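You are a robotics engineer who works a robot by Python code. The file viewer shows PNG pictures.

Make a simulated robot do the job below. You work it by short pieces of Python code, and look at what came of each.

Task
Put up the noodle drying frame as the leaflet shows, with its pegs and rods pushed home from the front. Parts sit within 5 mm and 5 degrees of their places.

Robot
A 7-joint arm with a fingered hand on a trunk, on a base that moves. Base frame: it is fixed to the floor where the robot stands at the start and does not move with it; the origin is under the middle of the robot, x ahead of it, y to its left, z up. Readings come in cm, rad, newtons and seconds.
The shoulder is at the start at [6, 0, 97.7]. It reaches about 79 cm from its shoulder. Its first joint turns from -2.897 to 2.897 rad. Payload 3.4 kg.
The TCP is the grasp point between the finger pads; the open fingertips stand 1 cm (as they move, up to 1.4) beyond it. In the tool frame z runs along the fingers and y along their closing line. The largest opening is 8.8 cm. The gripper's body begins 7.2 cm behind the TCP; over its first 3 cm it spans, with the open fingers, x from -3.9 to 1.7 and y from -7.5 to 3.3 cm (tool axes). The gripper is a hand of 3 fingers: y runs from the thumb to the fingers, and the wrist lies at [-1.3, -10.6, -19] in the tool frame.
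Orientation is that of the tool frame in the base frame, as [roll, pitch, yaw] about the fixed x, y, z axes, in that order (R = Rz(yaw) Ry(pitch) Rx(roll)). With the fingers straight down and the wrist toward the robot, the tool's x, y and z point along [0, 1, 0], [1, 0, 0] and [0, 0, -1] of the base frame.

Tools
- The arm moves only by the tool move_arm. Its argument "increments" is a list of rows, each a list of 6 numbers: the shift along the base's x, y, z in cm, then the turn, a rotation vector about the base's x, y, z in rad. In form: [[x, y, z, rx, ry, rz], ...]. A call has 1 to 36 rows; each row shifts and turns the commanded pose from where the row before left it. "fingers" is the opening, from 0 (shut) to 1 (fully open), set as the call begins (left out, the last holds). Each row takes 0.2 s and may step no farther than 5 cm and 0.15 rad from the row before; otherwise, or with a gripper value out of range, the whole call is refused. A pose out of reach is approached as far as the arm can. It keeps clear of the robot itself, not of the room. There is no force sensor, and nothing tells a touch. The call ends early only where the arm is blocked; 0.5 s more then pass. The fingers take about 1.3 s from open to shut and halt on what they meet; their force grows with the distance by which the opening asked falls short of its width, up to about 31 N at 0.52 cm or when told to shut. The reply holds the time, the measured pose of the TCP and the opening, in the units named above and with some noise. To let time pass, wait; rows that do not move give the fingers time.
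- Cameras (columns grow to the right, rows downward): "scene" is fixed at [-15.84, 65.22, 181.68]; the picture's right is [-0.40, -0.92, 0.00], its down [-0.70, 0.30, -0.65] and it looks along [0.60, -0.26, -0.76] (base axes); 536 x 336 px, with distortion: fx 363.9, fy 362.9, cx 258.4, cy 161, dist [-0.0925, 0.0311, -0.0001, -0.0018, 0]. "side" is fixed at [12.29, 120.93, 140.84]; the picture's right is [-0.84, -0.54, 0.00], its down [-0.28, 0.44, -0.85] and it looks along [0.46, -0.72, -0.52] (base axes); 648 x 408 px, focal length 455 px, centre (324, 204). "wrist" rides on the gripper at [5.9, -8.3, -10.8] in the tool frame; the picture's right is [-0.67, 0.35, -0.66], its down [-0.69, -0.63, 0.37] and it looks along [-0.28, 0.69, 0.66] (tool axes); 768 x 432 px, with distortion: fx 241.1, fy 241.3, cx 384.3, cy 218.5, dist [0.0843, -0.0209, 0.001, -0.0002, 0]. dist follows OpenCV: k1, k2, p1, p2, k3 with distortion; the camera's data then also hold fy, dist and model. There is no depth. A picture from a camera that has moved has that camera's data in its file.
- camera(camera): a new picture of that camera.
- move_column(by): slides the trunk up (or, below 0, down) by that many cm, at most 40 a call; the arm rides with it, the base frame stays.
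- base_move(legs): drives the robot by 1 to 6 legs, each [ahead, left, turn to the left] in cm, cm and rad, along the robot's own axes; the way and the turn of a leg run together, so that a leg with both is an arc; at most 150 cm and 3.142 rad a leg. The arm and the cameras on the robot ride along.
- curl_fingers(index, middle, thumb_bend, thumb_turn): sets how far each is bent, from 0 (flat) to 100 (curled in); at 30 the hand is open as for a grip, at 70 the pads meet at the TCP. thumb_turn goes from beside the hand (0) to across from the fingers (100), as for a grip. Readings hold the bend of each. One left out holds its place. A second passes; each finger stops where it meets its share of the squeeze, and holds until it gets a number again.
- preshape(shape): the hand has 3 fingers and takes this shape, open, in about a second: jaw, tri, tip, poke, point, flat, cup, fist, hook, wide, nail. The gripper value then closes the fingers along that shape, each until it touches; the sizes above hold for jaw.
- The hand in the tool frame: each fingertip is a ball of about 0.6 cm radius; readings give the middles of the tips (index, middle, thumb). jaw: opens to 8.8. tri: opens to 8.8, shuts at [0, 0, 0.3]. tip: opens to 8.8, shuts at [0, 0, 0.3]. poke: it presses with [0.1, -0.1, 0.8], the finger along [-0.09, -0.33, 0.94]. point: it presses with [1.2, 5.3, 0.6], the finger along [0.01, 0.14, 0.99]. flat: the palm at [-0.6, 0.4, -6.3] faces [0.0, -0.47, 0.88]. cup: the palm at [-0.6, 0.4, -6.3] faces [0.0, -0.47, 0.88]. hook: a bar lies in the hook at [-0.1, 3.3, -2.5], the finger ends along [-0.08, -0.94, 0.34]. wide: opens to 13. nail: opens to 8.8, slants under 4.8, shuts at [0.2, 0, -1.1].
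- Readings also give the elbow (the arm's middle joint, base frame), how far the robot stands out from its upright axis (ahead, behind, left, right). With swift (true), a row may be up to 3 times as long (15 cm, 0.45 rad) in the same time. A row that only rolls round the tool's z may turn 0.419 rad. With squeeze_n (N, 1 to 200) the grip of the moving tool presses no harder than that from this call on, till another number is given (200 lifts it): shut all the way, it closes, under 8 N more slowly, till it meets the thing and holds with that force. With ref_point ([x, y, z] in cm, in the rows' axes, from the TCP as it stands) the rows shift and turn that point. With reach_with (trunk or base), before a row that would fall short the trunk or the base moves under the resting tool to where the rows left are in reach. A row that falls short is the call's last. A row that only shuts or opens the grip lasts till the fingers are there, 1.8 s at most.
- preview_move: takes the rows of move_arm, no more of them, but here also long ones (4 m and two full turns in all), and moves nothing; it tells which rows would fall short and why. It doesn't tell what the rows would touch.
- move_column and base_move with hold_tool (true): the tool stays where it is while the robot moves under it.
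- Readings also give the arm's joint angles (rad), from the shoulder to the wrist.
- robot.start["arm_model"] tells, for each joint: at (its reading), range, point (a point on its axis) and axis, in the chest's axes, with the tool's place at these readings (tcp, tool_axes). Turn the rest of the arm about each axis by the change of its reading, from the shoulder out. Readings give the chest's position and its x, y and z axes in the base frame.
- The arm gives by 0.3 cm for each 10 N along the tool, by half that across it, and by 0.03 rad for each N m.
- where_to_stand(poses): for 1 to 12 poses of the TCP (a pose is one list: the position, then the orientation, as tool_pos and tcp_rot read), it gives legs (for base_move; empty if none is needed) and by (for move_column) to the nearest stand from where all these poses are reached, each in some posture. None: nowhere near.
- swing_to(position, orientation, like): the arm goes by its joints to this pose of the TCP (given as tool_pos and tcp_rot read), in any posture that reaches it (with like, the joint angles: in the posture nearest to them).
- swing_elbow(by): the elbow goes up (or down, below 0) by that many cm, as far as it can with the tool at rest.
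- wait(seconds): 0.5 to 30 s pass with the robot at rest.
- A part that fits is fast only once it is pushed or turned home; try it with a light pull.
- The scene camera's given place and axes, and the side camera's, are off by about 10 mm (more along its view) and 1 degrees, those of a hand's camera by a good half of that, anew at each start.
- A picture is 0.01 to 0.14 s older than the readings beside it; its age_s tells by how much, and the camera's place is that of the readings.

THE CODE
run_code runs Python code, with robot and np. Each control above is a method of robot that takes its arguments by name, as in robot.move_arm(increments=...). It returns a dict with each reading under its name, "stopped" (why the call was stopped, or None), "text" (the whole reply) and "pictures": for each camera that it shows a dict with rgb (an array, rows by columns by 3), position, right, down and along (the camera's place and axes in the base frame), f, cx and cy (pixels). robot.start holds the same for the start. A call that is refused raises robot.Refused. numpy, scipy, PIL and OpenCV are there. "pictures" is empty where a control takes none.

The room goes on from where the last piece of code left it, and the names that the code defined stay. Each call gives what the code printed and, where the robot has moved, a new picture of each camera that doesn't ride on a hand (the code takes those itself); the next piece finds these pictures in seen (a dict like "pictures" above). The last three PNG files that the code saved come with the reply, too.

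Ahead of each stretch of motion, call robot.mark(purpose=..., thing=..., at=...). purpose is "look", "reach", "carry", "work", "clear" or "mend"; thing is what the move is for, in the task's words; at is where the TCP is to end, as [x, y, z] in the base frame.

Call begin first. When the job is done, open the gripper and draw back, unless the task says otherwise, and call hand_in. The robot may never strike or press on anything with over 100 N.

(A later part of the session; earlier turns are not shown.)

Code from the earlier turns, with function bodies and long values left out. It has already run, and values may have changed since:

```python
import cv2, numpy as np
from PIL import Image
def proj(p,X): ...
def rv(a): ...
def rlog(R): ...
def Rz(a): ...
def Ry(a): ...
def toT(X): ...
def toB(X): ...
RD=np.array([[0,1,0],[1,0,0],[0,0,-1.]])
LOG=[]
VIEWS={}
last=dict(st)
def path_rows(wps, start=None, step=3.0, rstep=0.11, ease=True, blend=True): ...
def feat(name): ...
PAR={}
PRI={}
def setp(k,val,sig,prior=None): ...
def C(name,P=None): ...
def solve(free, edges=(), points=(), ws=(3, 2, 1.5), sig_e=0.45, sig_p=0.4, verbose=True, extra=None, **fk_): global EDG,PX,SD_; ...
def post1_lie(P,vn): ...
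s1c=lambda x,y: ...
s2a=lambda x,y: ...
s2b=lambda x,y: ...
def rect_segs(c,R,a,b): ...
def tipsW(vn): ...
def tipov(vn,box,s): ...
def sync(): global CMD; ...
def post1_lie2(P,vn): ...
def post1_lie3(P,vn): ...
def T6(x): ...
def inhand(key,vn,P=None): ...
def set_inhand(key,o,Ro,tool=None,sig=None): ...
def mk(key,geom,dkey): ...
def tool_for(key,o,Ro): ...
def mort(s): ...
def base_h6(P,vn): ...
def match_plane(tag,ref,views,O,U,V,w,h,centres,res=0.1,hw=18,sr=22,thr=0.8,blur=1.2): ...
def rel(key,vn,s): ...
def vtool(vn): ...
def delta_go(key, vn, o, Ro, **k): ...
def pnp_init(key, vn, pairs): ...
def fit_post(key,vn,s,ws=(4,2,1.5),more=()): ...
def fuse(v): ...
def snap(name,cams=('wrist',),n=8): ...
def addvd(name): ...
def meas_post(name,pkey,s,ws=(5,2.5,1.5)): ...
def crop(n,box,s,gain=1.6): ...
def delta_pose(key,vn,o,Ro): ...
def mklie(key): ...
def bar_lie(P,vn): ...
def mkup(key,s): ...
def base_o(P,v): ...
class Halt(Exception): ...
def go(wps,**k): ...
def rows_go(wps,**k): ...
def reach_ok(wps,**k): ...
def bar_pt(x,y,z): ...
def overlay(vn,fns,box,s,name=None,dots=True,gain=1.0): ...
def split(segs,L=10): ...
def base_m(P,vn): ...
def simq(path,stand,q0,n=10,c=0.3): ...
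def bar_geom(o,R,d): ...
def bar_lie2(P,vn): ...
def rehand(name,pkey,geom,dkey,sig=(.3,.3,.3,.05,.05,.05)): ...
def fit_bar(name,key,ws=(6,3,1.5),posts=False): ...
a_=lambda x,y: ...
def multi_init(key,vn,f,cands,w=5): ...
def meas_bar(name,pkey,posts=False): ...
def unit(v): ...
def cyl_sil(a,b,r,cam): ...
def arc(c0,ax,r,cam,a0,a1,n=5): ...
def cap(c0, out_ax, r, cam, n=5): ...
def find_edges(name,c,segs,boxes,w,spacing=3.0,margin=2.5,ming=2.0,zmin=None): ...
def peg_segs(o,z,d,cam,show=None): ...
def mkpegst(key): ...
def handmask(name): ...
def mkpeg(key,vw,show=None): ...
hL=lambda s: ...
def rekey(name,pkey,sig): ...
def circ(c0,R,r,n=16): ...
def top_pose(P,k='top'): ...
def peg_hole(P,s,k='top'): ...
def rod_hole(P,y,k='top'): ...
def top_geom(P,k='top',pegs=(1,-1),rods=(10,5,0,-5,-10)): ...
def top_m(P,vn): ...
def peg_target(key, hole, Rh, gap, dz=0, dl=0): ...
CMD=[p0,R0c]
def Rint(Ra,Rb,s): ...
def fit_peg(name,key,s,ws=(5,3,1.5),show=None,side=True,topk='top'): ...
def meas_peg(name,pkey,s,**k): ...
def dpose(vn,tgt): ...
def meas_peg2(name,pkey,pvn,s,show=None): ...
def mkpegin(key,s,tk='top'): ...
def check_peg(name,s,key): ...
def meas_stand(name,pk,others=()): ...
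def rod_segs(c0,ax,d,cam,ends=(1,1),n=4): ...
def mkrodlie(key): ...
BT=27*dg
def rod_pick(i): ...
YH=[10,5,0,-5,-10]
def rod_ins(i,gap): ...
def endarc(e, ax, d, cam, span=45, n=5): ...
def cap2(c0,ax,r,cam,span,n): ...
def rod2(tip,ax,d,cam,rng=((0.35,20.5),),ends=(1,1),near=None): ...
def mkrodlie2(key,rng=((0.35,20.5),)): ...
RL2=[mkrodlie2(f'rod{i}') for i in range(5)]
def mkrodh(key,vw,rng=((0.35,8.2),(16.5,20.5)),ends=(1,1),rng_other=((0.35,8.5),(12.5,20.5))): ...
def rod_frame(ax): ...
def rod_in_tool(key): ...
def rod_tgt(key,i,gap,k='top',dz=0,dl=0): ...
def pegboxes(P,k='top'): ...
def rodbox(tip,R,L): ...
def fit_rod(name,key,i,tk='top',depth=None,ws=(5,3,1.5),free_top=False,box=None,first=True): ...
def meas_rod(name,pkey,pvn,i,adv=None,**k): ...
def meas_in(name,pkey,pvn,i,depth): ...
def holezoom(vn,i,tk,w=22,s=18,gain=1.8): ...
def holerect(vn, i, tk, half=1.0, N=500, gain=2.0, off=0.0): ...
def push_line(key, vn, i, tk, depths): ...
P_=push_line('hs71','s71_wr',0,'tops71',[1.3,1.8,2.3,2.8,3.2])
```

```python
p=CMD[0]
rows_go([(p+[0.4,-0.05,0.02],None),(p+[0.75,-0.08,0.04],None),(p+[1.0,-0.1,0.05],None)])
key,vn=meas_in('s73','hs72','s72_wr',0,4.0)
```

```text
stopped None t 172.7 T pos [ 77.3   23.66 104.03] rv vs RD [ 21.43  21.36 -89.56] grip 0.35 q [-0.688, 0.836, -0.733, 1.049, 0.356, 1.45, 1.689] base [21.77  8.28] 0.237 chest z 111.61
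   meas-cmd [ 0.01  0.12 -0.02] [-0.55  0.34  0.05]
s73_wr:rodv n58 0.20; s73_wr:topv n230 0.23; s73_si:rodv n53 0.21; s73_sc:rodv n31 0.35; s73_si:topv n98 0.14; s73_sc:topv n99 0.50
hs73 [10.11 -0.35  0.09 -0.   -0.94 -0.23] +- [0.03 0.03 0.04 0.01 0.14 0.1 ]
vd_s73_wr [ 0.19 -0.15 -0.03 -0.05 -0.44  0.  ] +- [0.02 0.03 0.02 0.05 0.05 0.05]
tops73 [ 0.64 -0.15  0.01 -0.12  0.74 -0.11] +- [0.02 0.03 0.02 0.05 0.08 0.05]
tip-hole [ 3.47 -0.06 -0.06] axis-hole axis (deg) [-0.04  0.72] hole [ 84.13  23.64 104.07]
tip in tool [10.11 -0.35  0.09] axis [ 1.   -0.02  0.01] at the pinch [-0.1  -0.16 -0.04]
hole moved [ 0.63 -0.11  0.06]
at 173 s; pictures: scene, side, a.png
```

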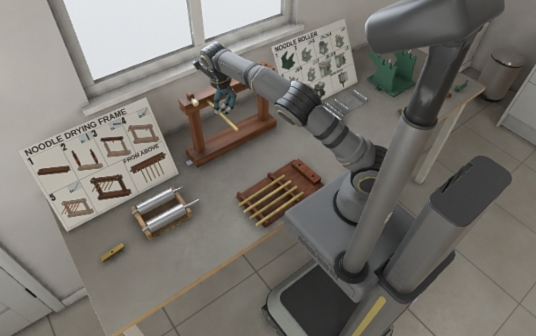

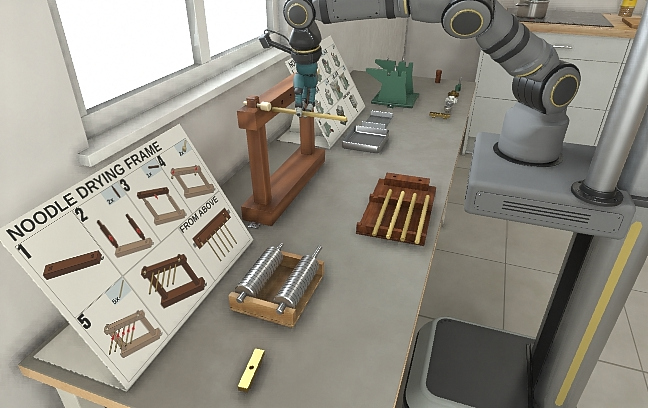

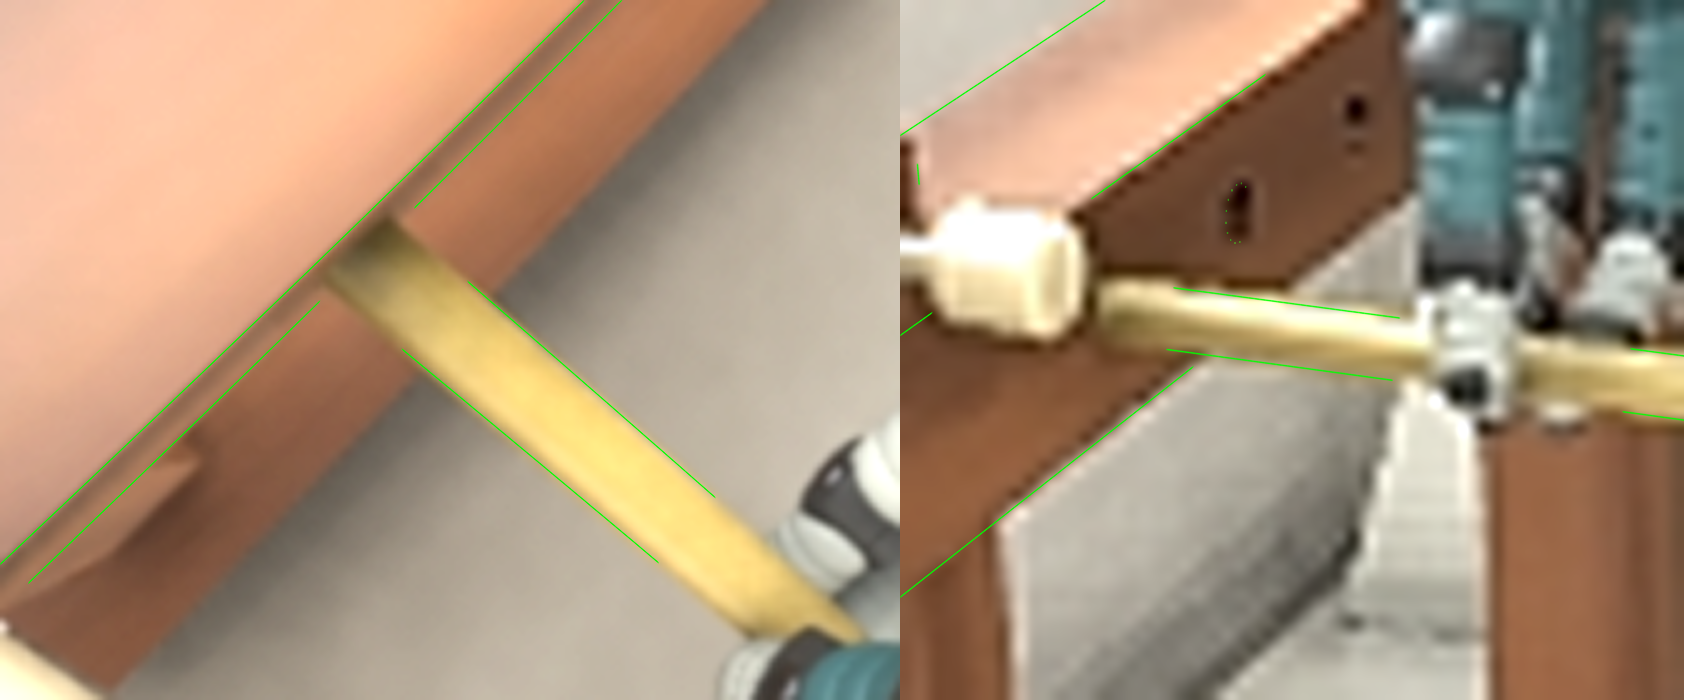

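```python
p=CMD[0]
rows_go([(p+[0.2,0,0.02],None),(p+[0.35,0,0.04],None)])
key,vn=meas_in('s74','hs73','s73_wr',0,3.6)
```

```text
stopped None t 173.4 T pos [ 77.5   23.69 104.1 ] rv vs RD [ 21.36  21.53 -89.65] grip 0.35 q [-0.675, 0.848, -0.73, 1.025, 0.36, 1.463, 1.689] base [21.77  8.28] 0.237 chest z 111.53
   meas-cmd [-0.15  0.16  0.01] [-0.49  0.51 -0.01]
s74_wr:rodv n87 0.29; s74_wr:topv n249 0.31; s74_si:rodv n52 0.23; s74_sc:rodv n31 0.33; s74_si:topv n92 0.14; s74_sc:topv n98 0.57
hs74 [ 9.94 -0.33  0.12 -0.   -0.39 -0.03] +- [0.03 0.03 0.04 0.01 0.13 0.1 ]
vd_s74_wr [ 0.22 -0.15 -0.11 -0.04 -0.44  0.01] +- [0.02 0.03 0.02 0.05 0.05 0.05]
tops74 [ 0.63 -0.11  0.03 -0.1   0.82 -0.14] +- [0.02 0.03 0.02 0.05 0.08 0.05]
tip-hole [ 3.46 -0.06 -0.09] axis-hole axis (deg) [0.18 0.32] hole [ 84.13  23.68 104.1 ]
tip in tool [ 9.94 -0.33  0.12] axis [ 1.   -0.02  0.02] at the pinch [-0.1  -0.14 -0.08]
hole moved [ 0.63 -0.07  0.08]
at 173 s; pictures: scene, side, a.png
```

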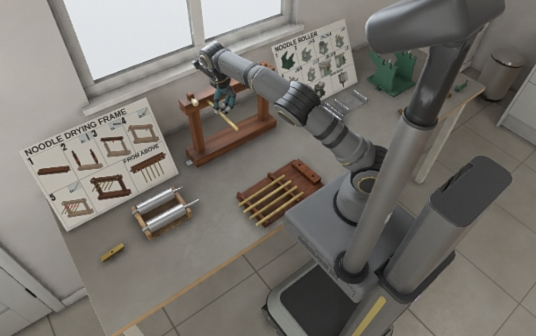

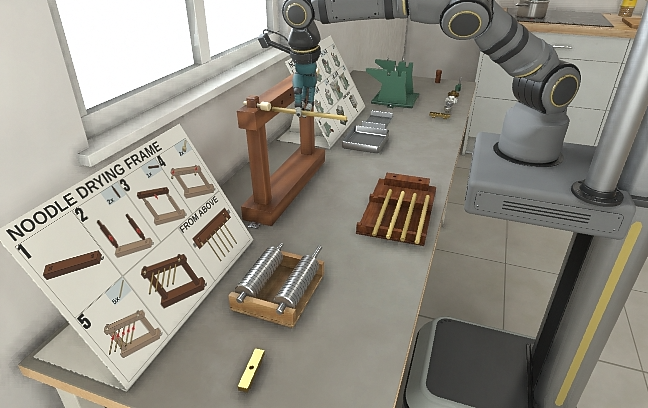

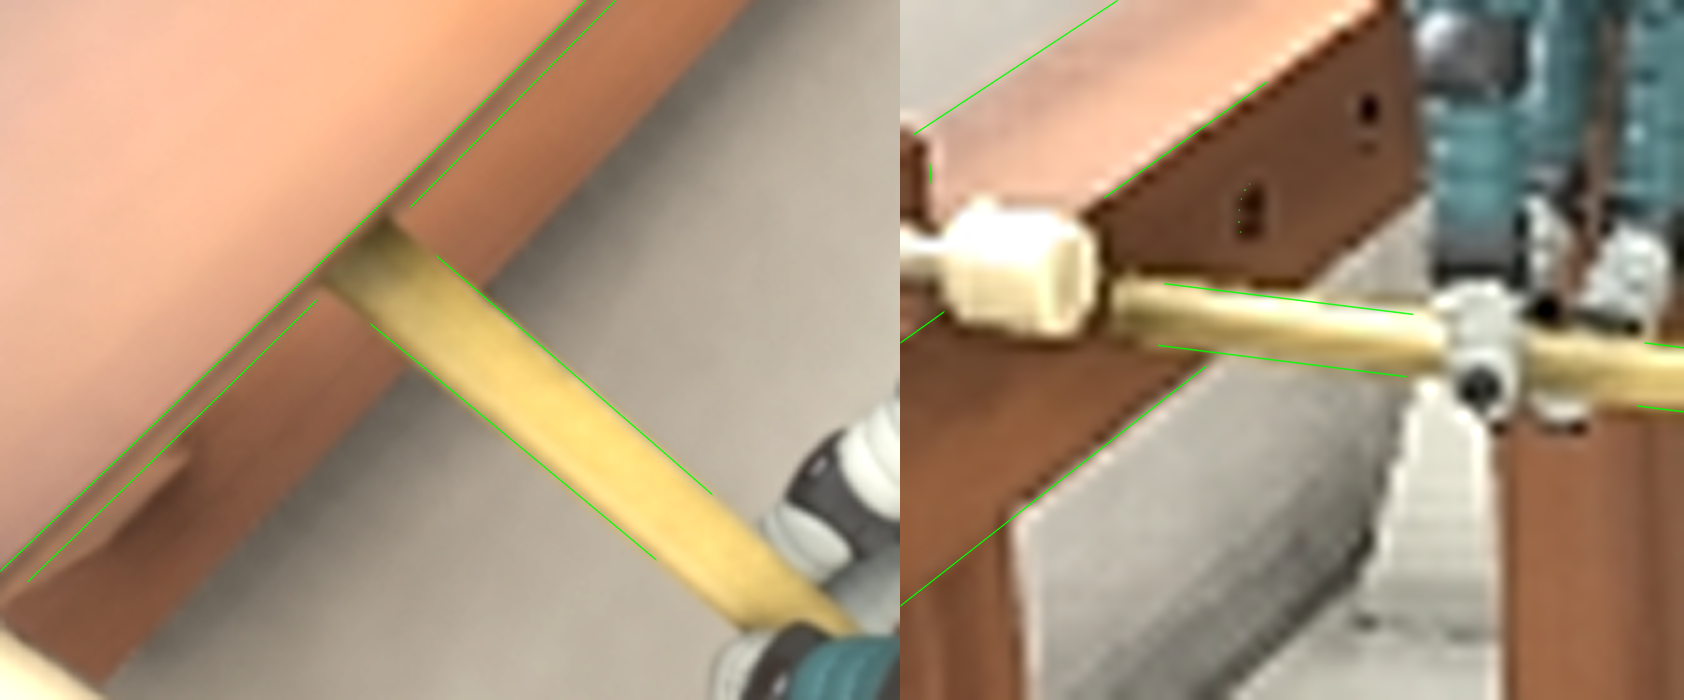

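```python
def hand_pts(op=2.5):
    S=[]  # spheres in the tool frame
    g=op/2+0.6
    for x in(0.5,-0.9):
        for s in np.linspace(0,1,4): S.append(([x,g+(5.4-g)*s,0.3-3.6*s],0.7+0.4*s))
        for s in np.linspace(0,1,4): S.append(([x,5.4-3.2*s,-3.3-5*s],1.3))
    for s in np.linspace(0,1,5): S.append(([0,-g-(4.2-g)*s,0.2-5.5*s],0.7+1.0*s))
    for x in(-2.4,0.2):
        for y in(-6,-3,0,1.8): S.append(([x,y,-8.7],2.1))
    S.append(([5.9,-8.3,-11.5],2.8));S.append(([-1.3,-6.5,-12.5],4.5));S.append(([-1.3,-10.6,-19],6.0))
    return np.array([s[0] for s in S]),np.array([s[1] for s in S])
def segd(X,a,b):
    t=np.clip((X-a)@(b-a)/((b-a)@(b-a)),0,1);return np.linalg.norm(X-a-t[:,None]*(b-a),axis=1)
def clear(wps,nin,rod=False,skip=0,**k):
    rows,_=path_rows(wps,**k);p,R=CMD;X0,r0=hand_pts();out=[]
    if rod: X0=np.r_[X0,np.c_[np.linspace(-10.6,10.2,22),np.zeros((22,2))]];r0=np.r_[r0,np.full(22,.5)]
    for j,row in enumerate(rows):
        best=(99,)
        for s in(.25,.5,.75,1):
            pp=p+s*toT(np.array(row[:3]));RR=rv(s*toT(np.array(row[3:])))@R;X=pp+X0@RR.T
            for i in range(nin):
                h=rod_hole(PAR,YH[i])[0];d=segd(X,h,h-[17.4,0,0.4])-r0-0.5
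                if d.min()<best[0]: best=(d.min(),i,int(d.argmin()))
        p,R=pp,RR;out.append(best)
    print('clearance by row',[(round(b[0],1),b[2]) if len(b)>1 else None for b in out[skip:]])
def back_path(i,p,R):
    pg,Rg=rod_pick(i);zt=R[:,2]
    nn=min(56.5,pg[0]+3)
    return [(p-zt*3.2,R),(np.r_[p[0]-4,p[1]-1.6,108],R),(np.r_[64,(p[1]+pg[1])/2-0.5,108],Rint(R,Rg,.35)),(np.r_[nn+1,pg[1]-0.3,104],Rint(R,Rg,.7)),(np.r_[nn-0.5,pg[1],96],Rint(R,Rg,.95)),(pg+[0.3,0,7],Rg),(pg+[0.3,0,3.2],Rg)]
C0=list(CMD);CMD=[CMD[0]-[0.75,0,0.05],CMD[1]]
w=back_path(1,*CMD);clear(w,1,step=3,rstep=.14);CMD=C0
reach_ok(w,step=3,rstep=.14)
```

```text
clearance by row [(np.float64(0.6), 16), (np.float64(1.5), 16), (np.float64(2.8), 8), (np.float64(3.3), 0), (np.float64(3.4), 0), (np.float64(3.4), 0), (np.float64(3.3), 0), (np.float64(3.3), 0), (np.float64(3.4), 0), (np.float64(3.8), 0), (np.float64(4.4), 1), (np.float64(4.2), 4), (np.float64(3.6), 5), (np.float64(3.1), 28), (np.float64(2.8), 28), (np.float64(2.9), 28), (np.float64(4.0), 28), (np.float64(4.7), 30), (np.float64(4.0), 31), (np.float64(3.8), 31)]
20 rows; every row is in reach
at 173 s; pictures: scene, side
```

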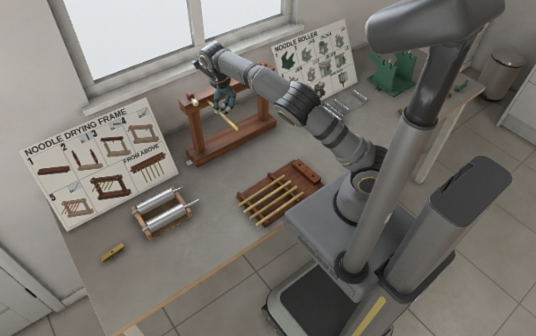

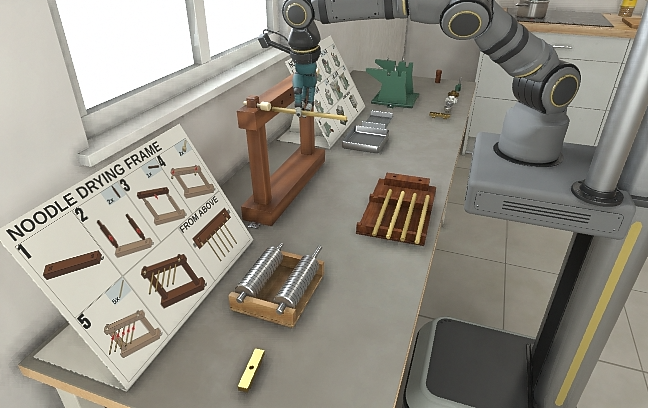

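```python
robot.mark(purpose='clear',thing='first rod',at=toB(CMD[0]+[-0.75,-1.4,2.8]).tolist())
p=CMD[0]
rows_go([(p+[-0.3,0,-0.04],None),(p+[-0.6,-0.02,-0.1],None),(p+[-0.8,-0.03,-0.15],None)])
rows_go([CMD],fingers=0.28)
snap('s75',('wrist','side','scene'))
def mkrodin(j,tk='top',rng=((4.0,20.5),)):
    def f(P,vn):
        h,R=rod_hole(P,YH[j],tk);x=P[f'in{j}'];ax=R@unit(np.array([1,x[1],x[2]]))
        return rod2(h+R@[0,x[3],x[4]]+ax*x[0],ax,P['d_rod2'],C(vn,P)['position'],rng,(0,1)),[]
    f.__name__=f'in{j}';return f
setp('in0',[3.5,0,0.02,0,0],np.array([.5,.03,.04,.03,.03]))
PAR['vd_s75_wr']=PAR['vd_s72_wr'].copy();PRI['vd_s75_wr']=(PAR['vd_s72_wr'].copy(),np.array([.08,.08,.08,.001,.001,.001]))
setp('tops75',PAR['top'],np.array([.6,.2,.04,.002,.03,.03]))
def tf(P,v):
    a,b=top_geom(P,'tops75',pegs=(),rods=YH[1:]);p,Rt=VIEWS['s75_wr']['tool'];h,R=rod_hole(P,10,'tops75')
    return a,b+pegboxes(P,'tops75')+[(p+Rt@[-0.3,-1,-5],Rt,np.array([2.2,5.5,5.8])),(h-R[:,0]*9,R,np.array([9,.65,.75]))]
f=mkrodin(0,'tops75',((4,8),(16.5,20.5)))
solve(['in0','tops75','vd_s75_wr'],edges=[(v,g) for v in('s75_wr','s75_si','s75_sc') for g in(f,tf)],ws=(6,3,1.5),margin=1.0,spacing=2,verbose=2)
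overlay('s75_wr',[f,tf],(150,80,560,420),3,'a.png',dots=False)
```

```text
stopped None t 174.3 T pos [ 77.   23.6 103.7] rv vs RD [ 21.45  21.28 -89.84] grip 0.27 q [-0.703, 0.82, -0.735, 1.084, 0.349, 1.433, 1.691] base [21.78  8.27] 0.237 chest z 111.64
   meas-cmd [ 0.16  0.1  -0.24] [-0.61  0.34 -0.23]
stopped None t 175.7 T pos [ 76.9   23.76 103.97] rv vs RD [ 21.51  21.29 -89.71] grip 2.35 q [-0.703, 0.817, -0.737, 1.084, 0.349, 1.435, 1.689] base [21.77  8.28] 0.237 chest z 111.65
   meas-cmd [0.05 0.26 0.03] [-0.55  0.28 -0.12]
s75_wr:in0 n59 0.15; s75_wr:tf n258 0.29; s75_si:in0 n36 0.33; s75_si:tf n93 0.22; s75_sc:in0 n22 0.69; s75_sc:tf n98 0.50
in0 [ 3.38  0.   -0.02 -0.06  0.01] +- [0.04 0.   0.   0.01 0.02]
tops75 [ 0.15 -0.14 -0.04  0.04 -2.02  0.08] +- [0.03 0.03 0.02 0.05 0.09 0.05]
vd_s75_wr [ 0.24 -0.21  0.   -0.13 -0.46  0.01] +- [0.02 0.03 0.02 0.05 0.05 0.05]
at 176 s; pictures: scene, side, a.png
```

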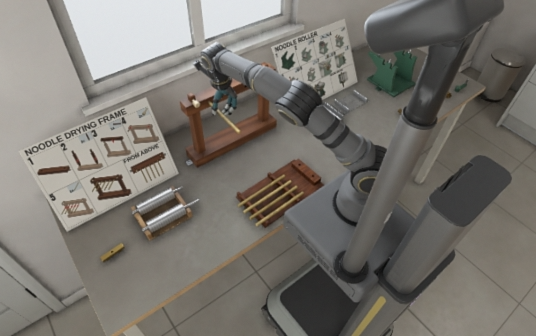

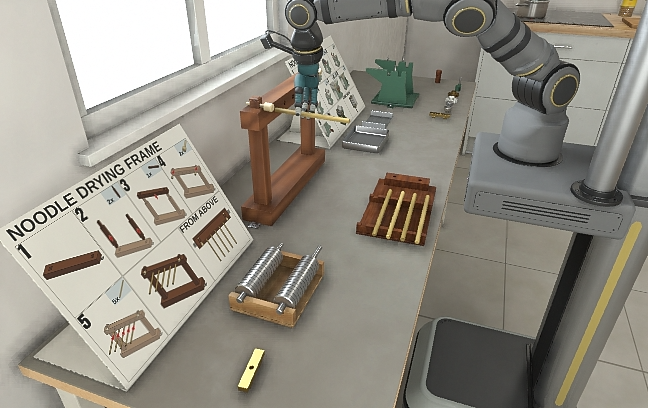

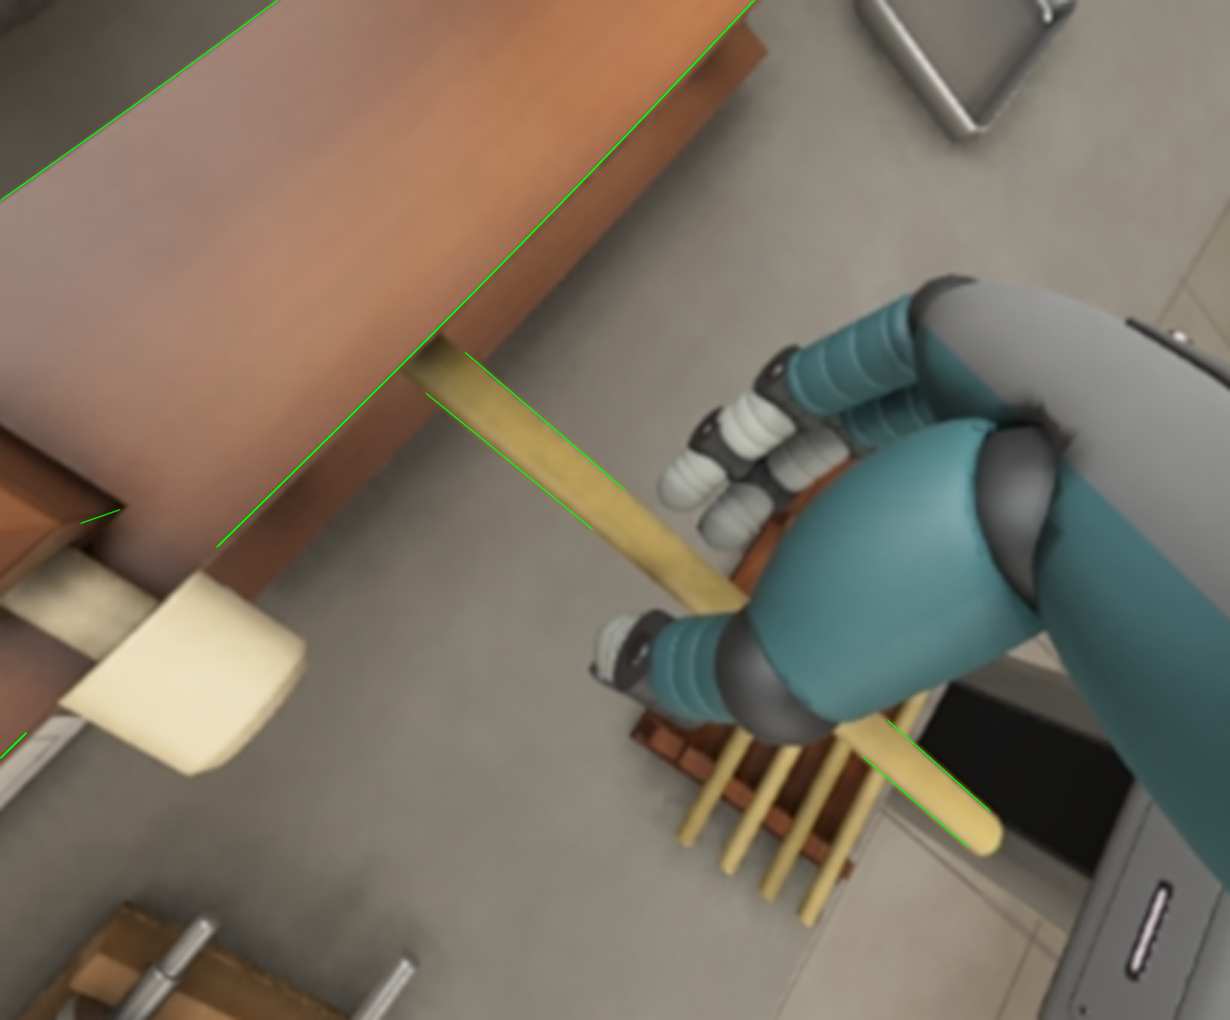

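```python
w=back_path(1,*CMD);reach_ok(w,step=3,rstep=.14)
robot.mark(purpose='reach',thing='second rod',at=toB(rod_pick(1)[0]).tolist())
go(w,step=3,rstep=.14)
def meas_lie(name,i):
    snap(name,('wrist','side','scene'));vn=name+'_wr'
    PRI['vd_'+vn]=(np.zeros(6),np.array([.1,.1,.1,.002,.002,.002]))
    fw=mkrodlie2(f'rod{i}',((0.35,8),(16,20.5)));fs=mkrodlie2(f'rod{i}',((0.35,20.5),))
    for j in range(i,5): PRI[f'rod{j}']=(PAR[f'rod{j}'].copy(),np.array([.05,.1,.02,.005]))
    ed=[(vn,fw)]+[(vn,RL2[j]) for j in range(i+1,5)]+[(name+v,RL2[j]) for v in('_si','_sc') for j in range(i,5)]
    solve(['vd_'+vn],edges=ed[:5-i],ws=(6,3),margin=1.0,spacing=3,verbose=False)
    solve([f'rod{j}' for j in range(i,5)]+['vd_'+vn],edges=ed,ws=(3,1.5),margin=1.0,spacing=3,verbose=2)
    overlay(vn,[fw]+RL2[i+1:],(0,60,560,432),2.5,'a.png',dots=False)
    p,R=vtool(vn);x=PAR[f'rod{i}'];print('rod centre in tool',R.T@(x[:3]-p))
    return vn
vn=meas_lie('s76',1)
```

```text
20 rows; every row is in reach
stopped None t 180.3 T pos [57.96 21.07 83.93] rv vs RD [-0.98 26.72  2.64] grip 2.5 q [-0.731, 0.552, -0.391, 2.211, 0.496, 0.279, -0.098] base [21.77  8.28] 0.237 chest z 111.62
   meas-cmd [ 0.14  0.32 -0.12] [-0.33 -0.28  0.05]
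s76_wr:rod1 n77 0.16; s76_wr:rod2 n172 0.16; s76_wr:rod3 n168 0.22; s76_wr:rod4 n113 0.10; s76_si:rod1 n34 0.22; s76_si:rod2 n38 0.24; s76_si:rod3 n38 0.24; s76_si:rod4 n38 0.22; s76_sc:rod1 n46 0.25; s76_sc:rod2 n46 0.19; s76_sc:rod3 n46 0.19; s76_sc:rod4 n46 0.13
rod1 [57.42 20.65 80.66  0.05] +- [0.01 0.02 0.02 0.  ]
rod2 [54.18 20.51 80.65  0.04] +- [0.01 0.02 0.01 0.  ]
rod3 [51.01 20.36 80.66  0.04] +- [0.01 0.02 0.02 0.  ]
rod4 [47.79 20.23 80.62  0.04] +- [0.01 0.02 0.02 0.  ]
vd_s76_wr [ 0.05 -0.01  0.07  0.15  0.05  0.08] +- [0.01 0.03 0.02 0.09 0.11 0.06]
rod centre in tool [-0.39  1.05  3.16]
at 180 s; pictures: scene, side, a.png
```

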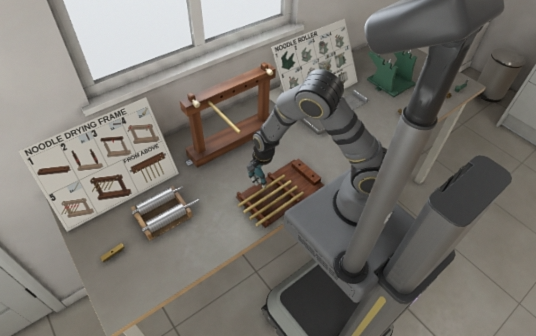

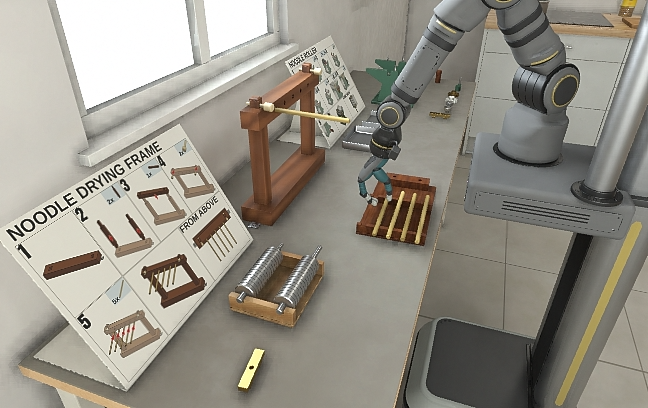

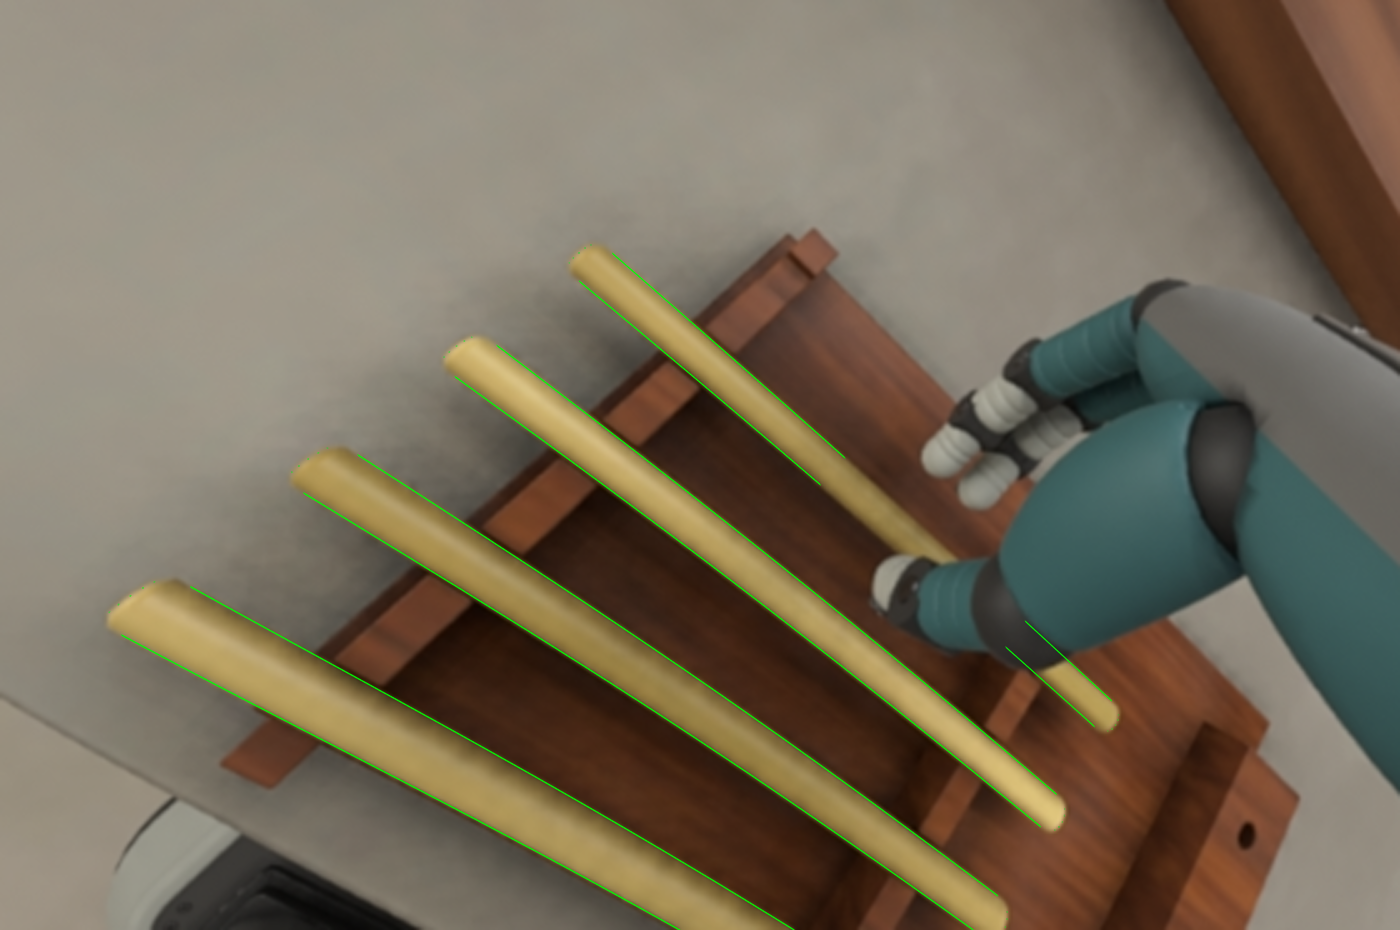

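```python
def rod_pick(i):
    x=PAR[f'rod{i}'];R=Rz(x[3])@Ry(BT)@RD;return x[:3]-R@[-0.1,-0.1,0.26],R
def grip_rod(i,pvn,name):
    tg=dpose(pvn,rod_pick(i));go([tg],step=1.0)
    rows_go([CMD],fingers=0.0,squeeze_n=12)
    snap(name,('wrist','side','scene'));vn=name+'_wr';key='h'+name
    PRI['vd_'+vn]=(PAR['vd_'+pvn].copy(),np.array([.08,.08,.08,.002,.002,.002]));PAR['vd_'+vn]=PAR['vd_'+pvn].copy()
    if i<4: solve(['vd_'+vn],edges=[(vn,RL2[j]) for j in range(i+1,5)],ws=(5,3,1.5),margin=1.0,spacing=3,verbose=False)
    x=PAR[f'rod{i}'];ax=Rz(x[3])@np.array([0,1.,0])
    set_inhand(key,x[:3]+ax*PAR['d_rod2'][1]/2,rod_frame(ax),vtool(vn),np.array([.15,.3,.3,1e-4,.03,.03]))
    f=mkrodh(key,vn)
    solve([key],edges=[(vn,f),(name+'_si',f),(name+'_sc',f)],ws=(5,3,1.5),margin=1.0,spacing=2,verbose=2)
    rod_in_tool(key);print(last['fingertips'])
    overlay(vn,[f],(180,100,520,400),3,'a.png',dots=False,gain=1.2)
    return key
def carry_path(key,i,gap=1.8):
    ph,Rh_=rod_tgt(key,i,gap);p0,R0c=CMD;nn=min(56.0,p0[0]+3)
    return [(p0+[0,0,3],R0c),(np.r_[(p0[0]+nn)/2,p0[1]*.8+ph[1]*.2,89],Rint(R0c,Rh_,.25)),(np.r_[nn,p0[1]*.2+ph[1]*.8,98],Rint(R0c,Rh_,.8)),(np.r_[nn+2.5,ph[1]-0.2,103],Rh_),(np.r_[64,ph[1]-0.1,ph[2]+0.1],Rh_),(ph,Rh_)]
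key=grip_rod(1,'s76_wr','s77')
w=carry_path(key,1);clear(w,1,rod=True,step=2.8,rstep=.14);reach_ok(w+[(w[-1][0]+[6.3,0,0],None)],step=2.8,rstep=.14)
```

```text
stopped None t 181.8 T pos [57.6  20.71 80.96] rv vs RD [-0.98 26.72  2.64] grip 2.5 q [-0.62, 0.637, -0.279, 2.197, 0.543, 0.185, -0.157] base [21.77  8.28] 0.237 chest z 111.62
   meas-cmd [0.04 0.28 0.01] [-0.54 -0.47  0.18]
stopped None t 183.2 T pos [57.56 20.71 80.96] rv vs RD [-0.98 26.72  2.64] grip 0.31 q [-0.62, 0.637, -0.279, 2.199, 0.543, 0.185, -0.157] base [21.77  8.28] 0.237 chest z 111.62
   meas-cmd [0.01 0.27 0.01] [-0.54 -0.47  0.18]
s77_wr:hs77 n87 0.15; s77_si:hs77 n39 0.31; s77_sc:hs77 n48 0.24
hs77 [10.33 -0.13  0.36  0.    0.01  0.13] +- [0.01 0.03 0.04 0.01 0.13 0.09]
tip in tool [10.33 -0.13  0.36] axis [ 1. -0. -0.] at the pinch [-0.1  -0.12  0.39]
[[0.5, 0.72, 0.43], [-0.91, 0.79, 0.35], [0.0, -0.96, 0.3]]
clearance by row [(np.float64(3.9), 31), (np.float64(4.0), 31), (np.float64(4.6), 31), (np.float64(5.6), 31), (np.float64(6.0), 29), (np.float64(5.3), 29), (np.float64(4.9), 29), (np.float64(4.9), 29), (np.float64(4.9), 29), (np.float64(5.3), 29), (np.float64(4.8), 53), (np.float64(3.7), 53), (np.float64(3.7), 53), (np.float64(4.2), 53), (np.float64(3.7), 16), (np.float64(2.7), 16), (np.float64(2.6), 16), (np.float64(2.5), 16), (np.float64(2.5), 16)]
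22 rows; every row is in reach
at 183 s; pictures: scene, side, a.png
```

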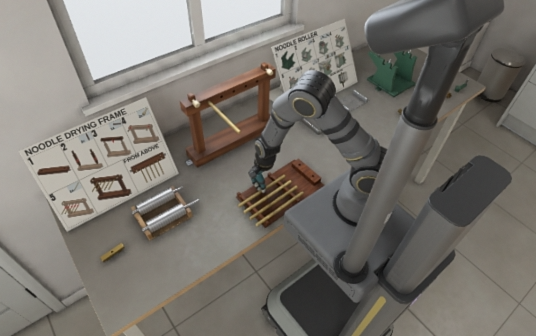

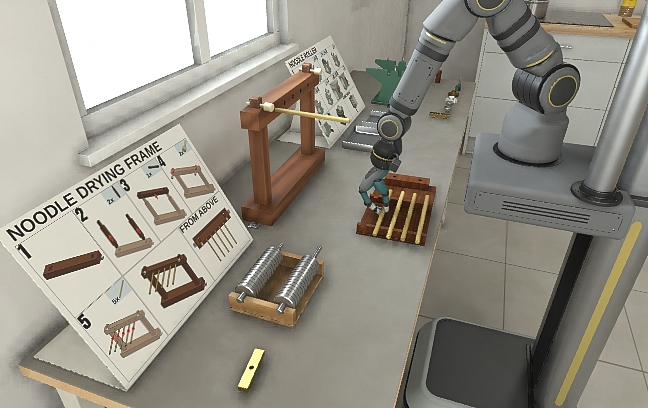

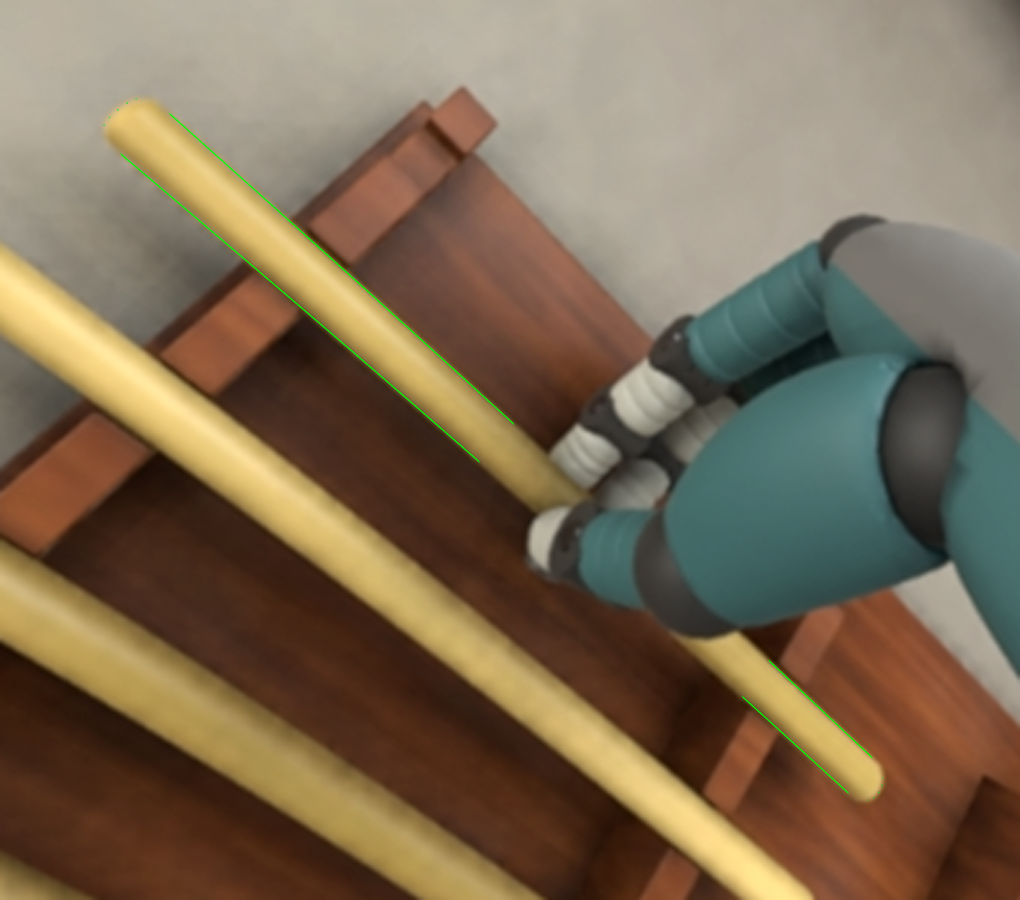

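```python
robot.mark(purpose='carry',thing='second rod',at=toB(w[-1][0]+[5.3,0,0]).tolist())
go(w,step=2.8,rstep=.14)
def meas_hover(name,pkey,i):
    snap(name,('wrist','side','scene'));key=rekey(name,pkey,[.1,.5,.5,1e-4,.05,.05]);vn=name+'_wr';tk='top'+name
    PAR['vd_'+vn]=PAR['vd_s68_wr'].copy();PRI['vd_'+vn]=(PAR['vd_s68_wr'].copy(),np.array([.1,.1,.1,.002,.002,.002]))
    setp(tk,PAR['top'],np.array([.3,.1,.03,.002,.02,.02]))
    def tf(P,v):
        a,b=top_geom(P,tk,pegs=(),rods=YH[i:]);return a,b+pegboxes(P,tk)+[(rod_hole(P,YH[j],tk)[0]-[9,0,0],np.eye(3),np.array([9,.65,.75])) for j in range(i)]
    solve([tk],edges=[(name+'_si',tf),(name+'_sc',tf)],ws=(4,2,1.5),verbose=False)
    fit_rod(name,key,i,tk=tk,free_top=True)
    return key,vn,tk
key,vn,tk=meas_hover('s78','hs77',1);print(last['fingertips'])
```

```text
stopped None t 187.6 T pos [ 71.51  18.54 104.08] rv vs RD [ 21.06  20.55 -87.86] grip 0.22 q [-1.023, 0.691, -1.121, 1.536, 0.449, 1.288, 1.457] base [21.77  8.28] 0.237 chest z 111.7
   meas-cmd [ 0.15  0.07 -0.08] [-0.44  0.16  0.25]
s78_wr:rodv n89 0.47; s78_wr:topv n119 0.13; s78_si:rodv n63 0.23; s78_sc:rodv n48 0.29; s78_si:topv n195 0.17; s78_sc:topv n133 0.35
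hs78 [10.31  0.04  0.58  0.   -0.65  0.83] +- [0.01 0.03 0.04 0.01 0.13 0.09]
vd_s78_wr [ 0.1  -0.13 -0.01  0.07 -0.17  0.07] +- [0.02 0.03 0.02 0.09 0.08 0.06]
tops78 [ 0.07 -0.2  -0.03 -0.09 -0.25  0.05] +- [0.02 0.03 0.02 0.06 0.08 0.06]
tip-hole [-1.54  0.06 -0.46] axis-hole axis (deg) [-0.21 -0.44] hole [ 83.5   18.59 104.01]
tip in tool [10.31  0.04  0.58] axis [1.   0.01 0.01] at the pinch [-0.1 -0.1  0.5]
[[0.5, 0.72, 0.43], [-0.92, 0.75, 0.41], [0.0, -0.96, 0.3]]
at 188 s; pictures: scene, side, a.png
```

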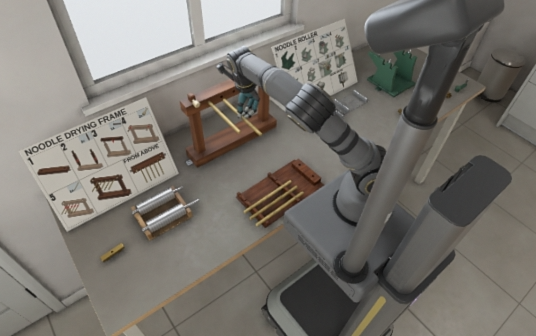

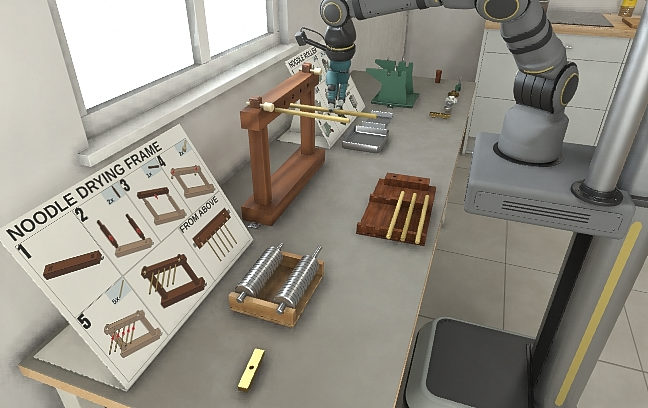

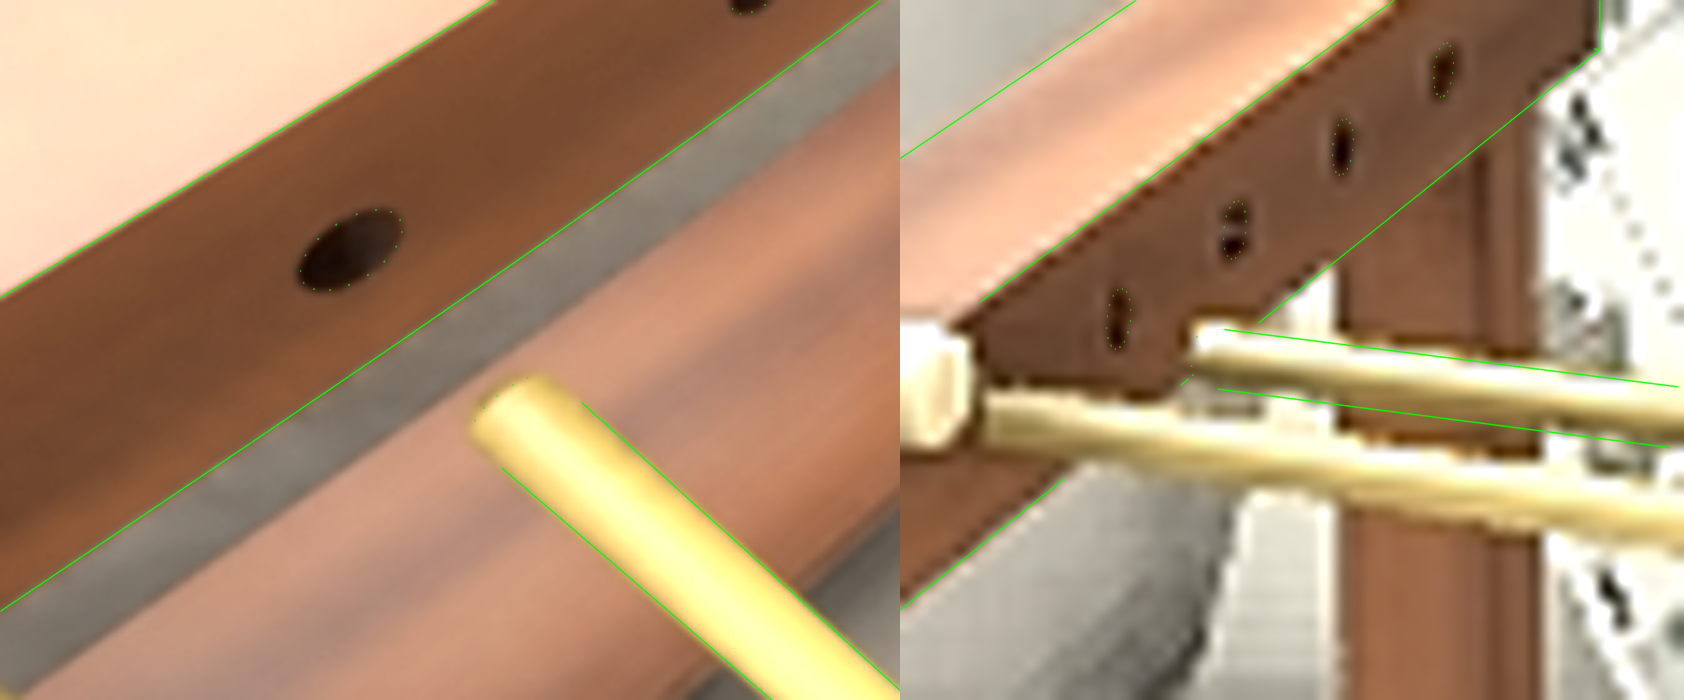

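```python
box=(335,225,415,305)
Image.fromarray(np.hstack([crop(v,box,7,1.3) for v in('s69_wr','s77_wr','s78_wr')])).save('a.png')
print([(round(l['time_s'],1),l['grip_width'],l['bend']) for l in LOG[-16:]])
```

```text
[(160.0, 2.51, [58.0, 59.0, 58.0, 100.0]), (161.5, 2.51, [58.0, 59.0, 58.0, 100.0]), (163.2, 0.42, [68.0, 69.0, 66.0, 100.0]), (167.1, 0.35, [68.0, 69.0, 66.0, 100.0]), (168.2, 0.35, [68.0, 69.0, 66.0, 100.0]), (169.6, 0.35, [68.0, 69.0, 66.0, 100.0]), (170.3, 0.35, [68.0, 69.0, 66.0, 100.0]), (171.7, 0.35, [69.0, 69.0, 66.0, 100.0]), (172.7, 0.35, [69.0, 69.0, 66.0, 100.0]), (173.4, 0.35, [69.0, 69.0, 66.0, 100.0]), (174.3, 0.27, [71.0, 72.0, 68.0, 100.0]), (175.7, 2.35, [58.0, 58.0, 59.0, 100.0]), (180.3, 2.5, [59.0, 58.0, 58.0, 100.0]), (181.8, 2.5, [59.0, 58.0, 58.0, 100.0]), (183.2, 0.31, [69.0, 68.0, 68.0, 100.0]), (187.6, 0.22, [69.0, 68.0, 68.0, 100.0])]
at 188 s; pictures: a.png
```

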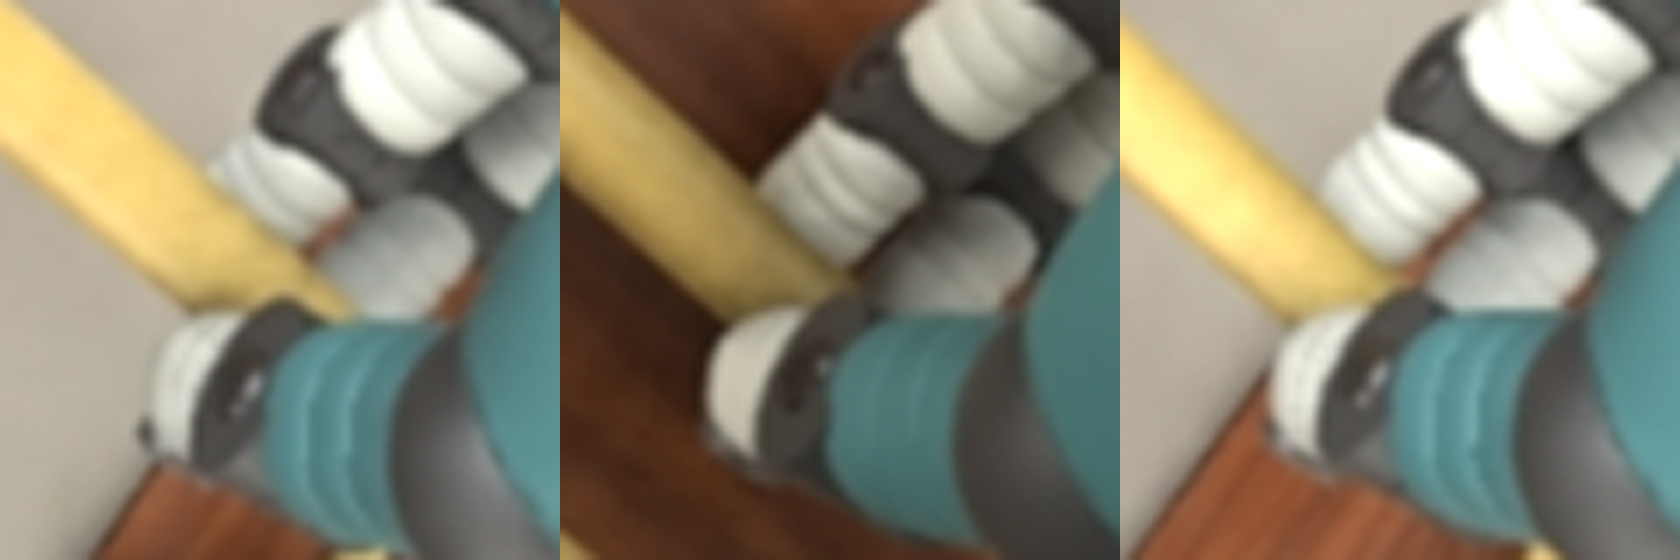

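```python
tg=dpose('s78_wr',rod_tgt('hs78',1,0.35,'tops78',dz=-0.08,dl=-0.05));print(tg[0]-CMD[0],np.degrees(rlog(tg[1]@CMD[1].T)))
p0,R0c=CMD
rows_go([(p0+(tg[0]-p0)*s,Rint(R0c,tg[1],s)) for s in(0.45,0.8,1.0)],fingers=0.0,squeeze_n=7)
def meas_near(name,pkey,pvn,ptk,i):
    snap(name,('wrist','side','scene'));key=rekey(name,pkey,[.1,.2,.2,1e-4,.05,.05]);vn=name+'_wr';tk='top'+name
    PAR['vd_'+vn]=PAR['vd_'+pvn].copy();PRI['vd_'+vn]=(PAR['vd_'+pvn].copy(),np.array([.08,.08,.08,.0015,.0015,.0015]))
    setp(tk,PAR[ptk],np.array([.1,.05,.03,.002,.01,.01]))
    fit_rod(name,key,i,tk=tk,free_top=True);print(last['fingertips'])
    Image.fromarray(np.hstack([crop(v,(335,225,415,305),6,1.3) for v in(pvn,vn)]+[holerect(vn,i,tk,N=480)])).save('b.png')
    return key,vn,tk
key,vn,tk=meas_near('s79','hs78','s78_wr','tops78',1)
```

```text
[ 1.19 -0.15  0.3 ] [ 0.4  -0.44  0.21]
stopped None t 188.7 T pos [ 72.74  18.41 104.31] rv vs RD [ 21.36  20.7  -87.74] grip 0.28 q [-0.972, 0.716, -1.1, 1.477, 0.464, 1.307, 1.449] base [21.77  8.28] 0.237 chest z 111.7
   meas-cmd [ 0.18  0.09 -0.15] [-0.55  0.48  0.1 ]
s79_wr:rodv n90 0.44; s79_wr:topv n150 0.10; s79_si:rodv n66 0.24; s79_sc:rodv n44 0.33; s79_si:topv n187 0.19; s79_sc:topv n123 0.32
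hs79 [10.23 -0.    0.93  0.   -2.03  0.03] +- [0.01 0.02 0.03 0.01 0.1  0.08]
vd_s79_wr [ 0.15 -0.19  0.01  0.04 -0.18  0.05] +- [0.02 0.02 0.02 0.07 0.06 0.05]
tops79 [ 0.06 -0.2  -0.03 -0.1  -0.22  0.06] +- [0.02 0.02 0.02 0.06 0.08 0.05]
tip-hole [-0.43  0.07 -0.38] axis-hole axis (deg) [ 0.69 -2.06] hole [ 83.5   18.58 104.01]
tip in tool [10.23 -0.    0.93] axis [1.   0.01 0.04] at the pinch [-0.1  -0.15  0.48]
[[0.5, 0.72, 0.43], [-1.03, 0.65, 0.32], [0.0, -0.96, 0.3]]
at 189 s; pictures: scene, side, a.png, b.png
```

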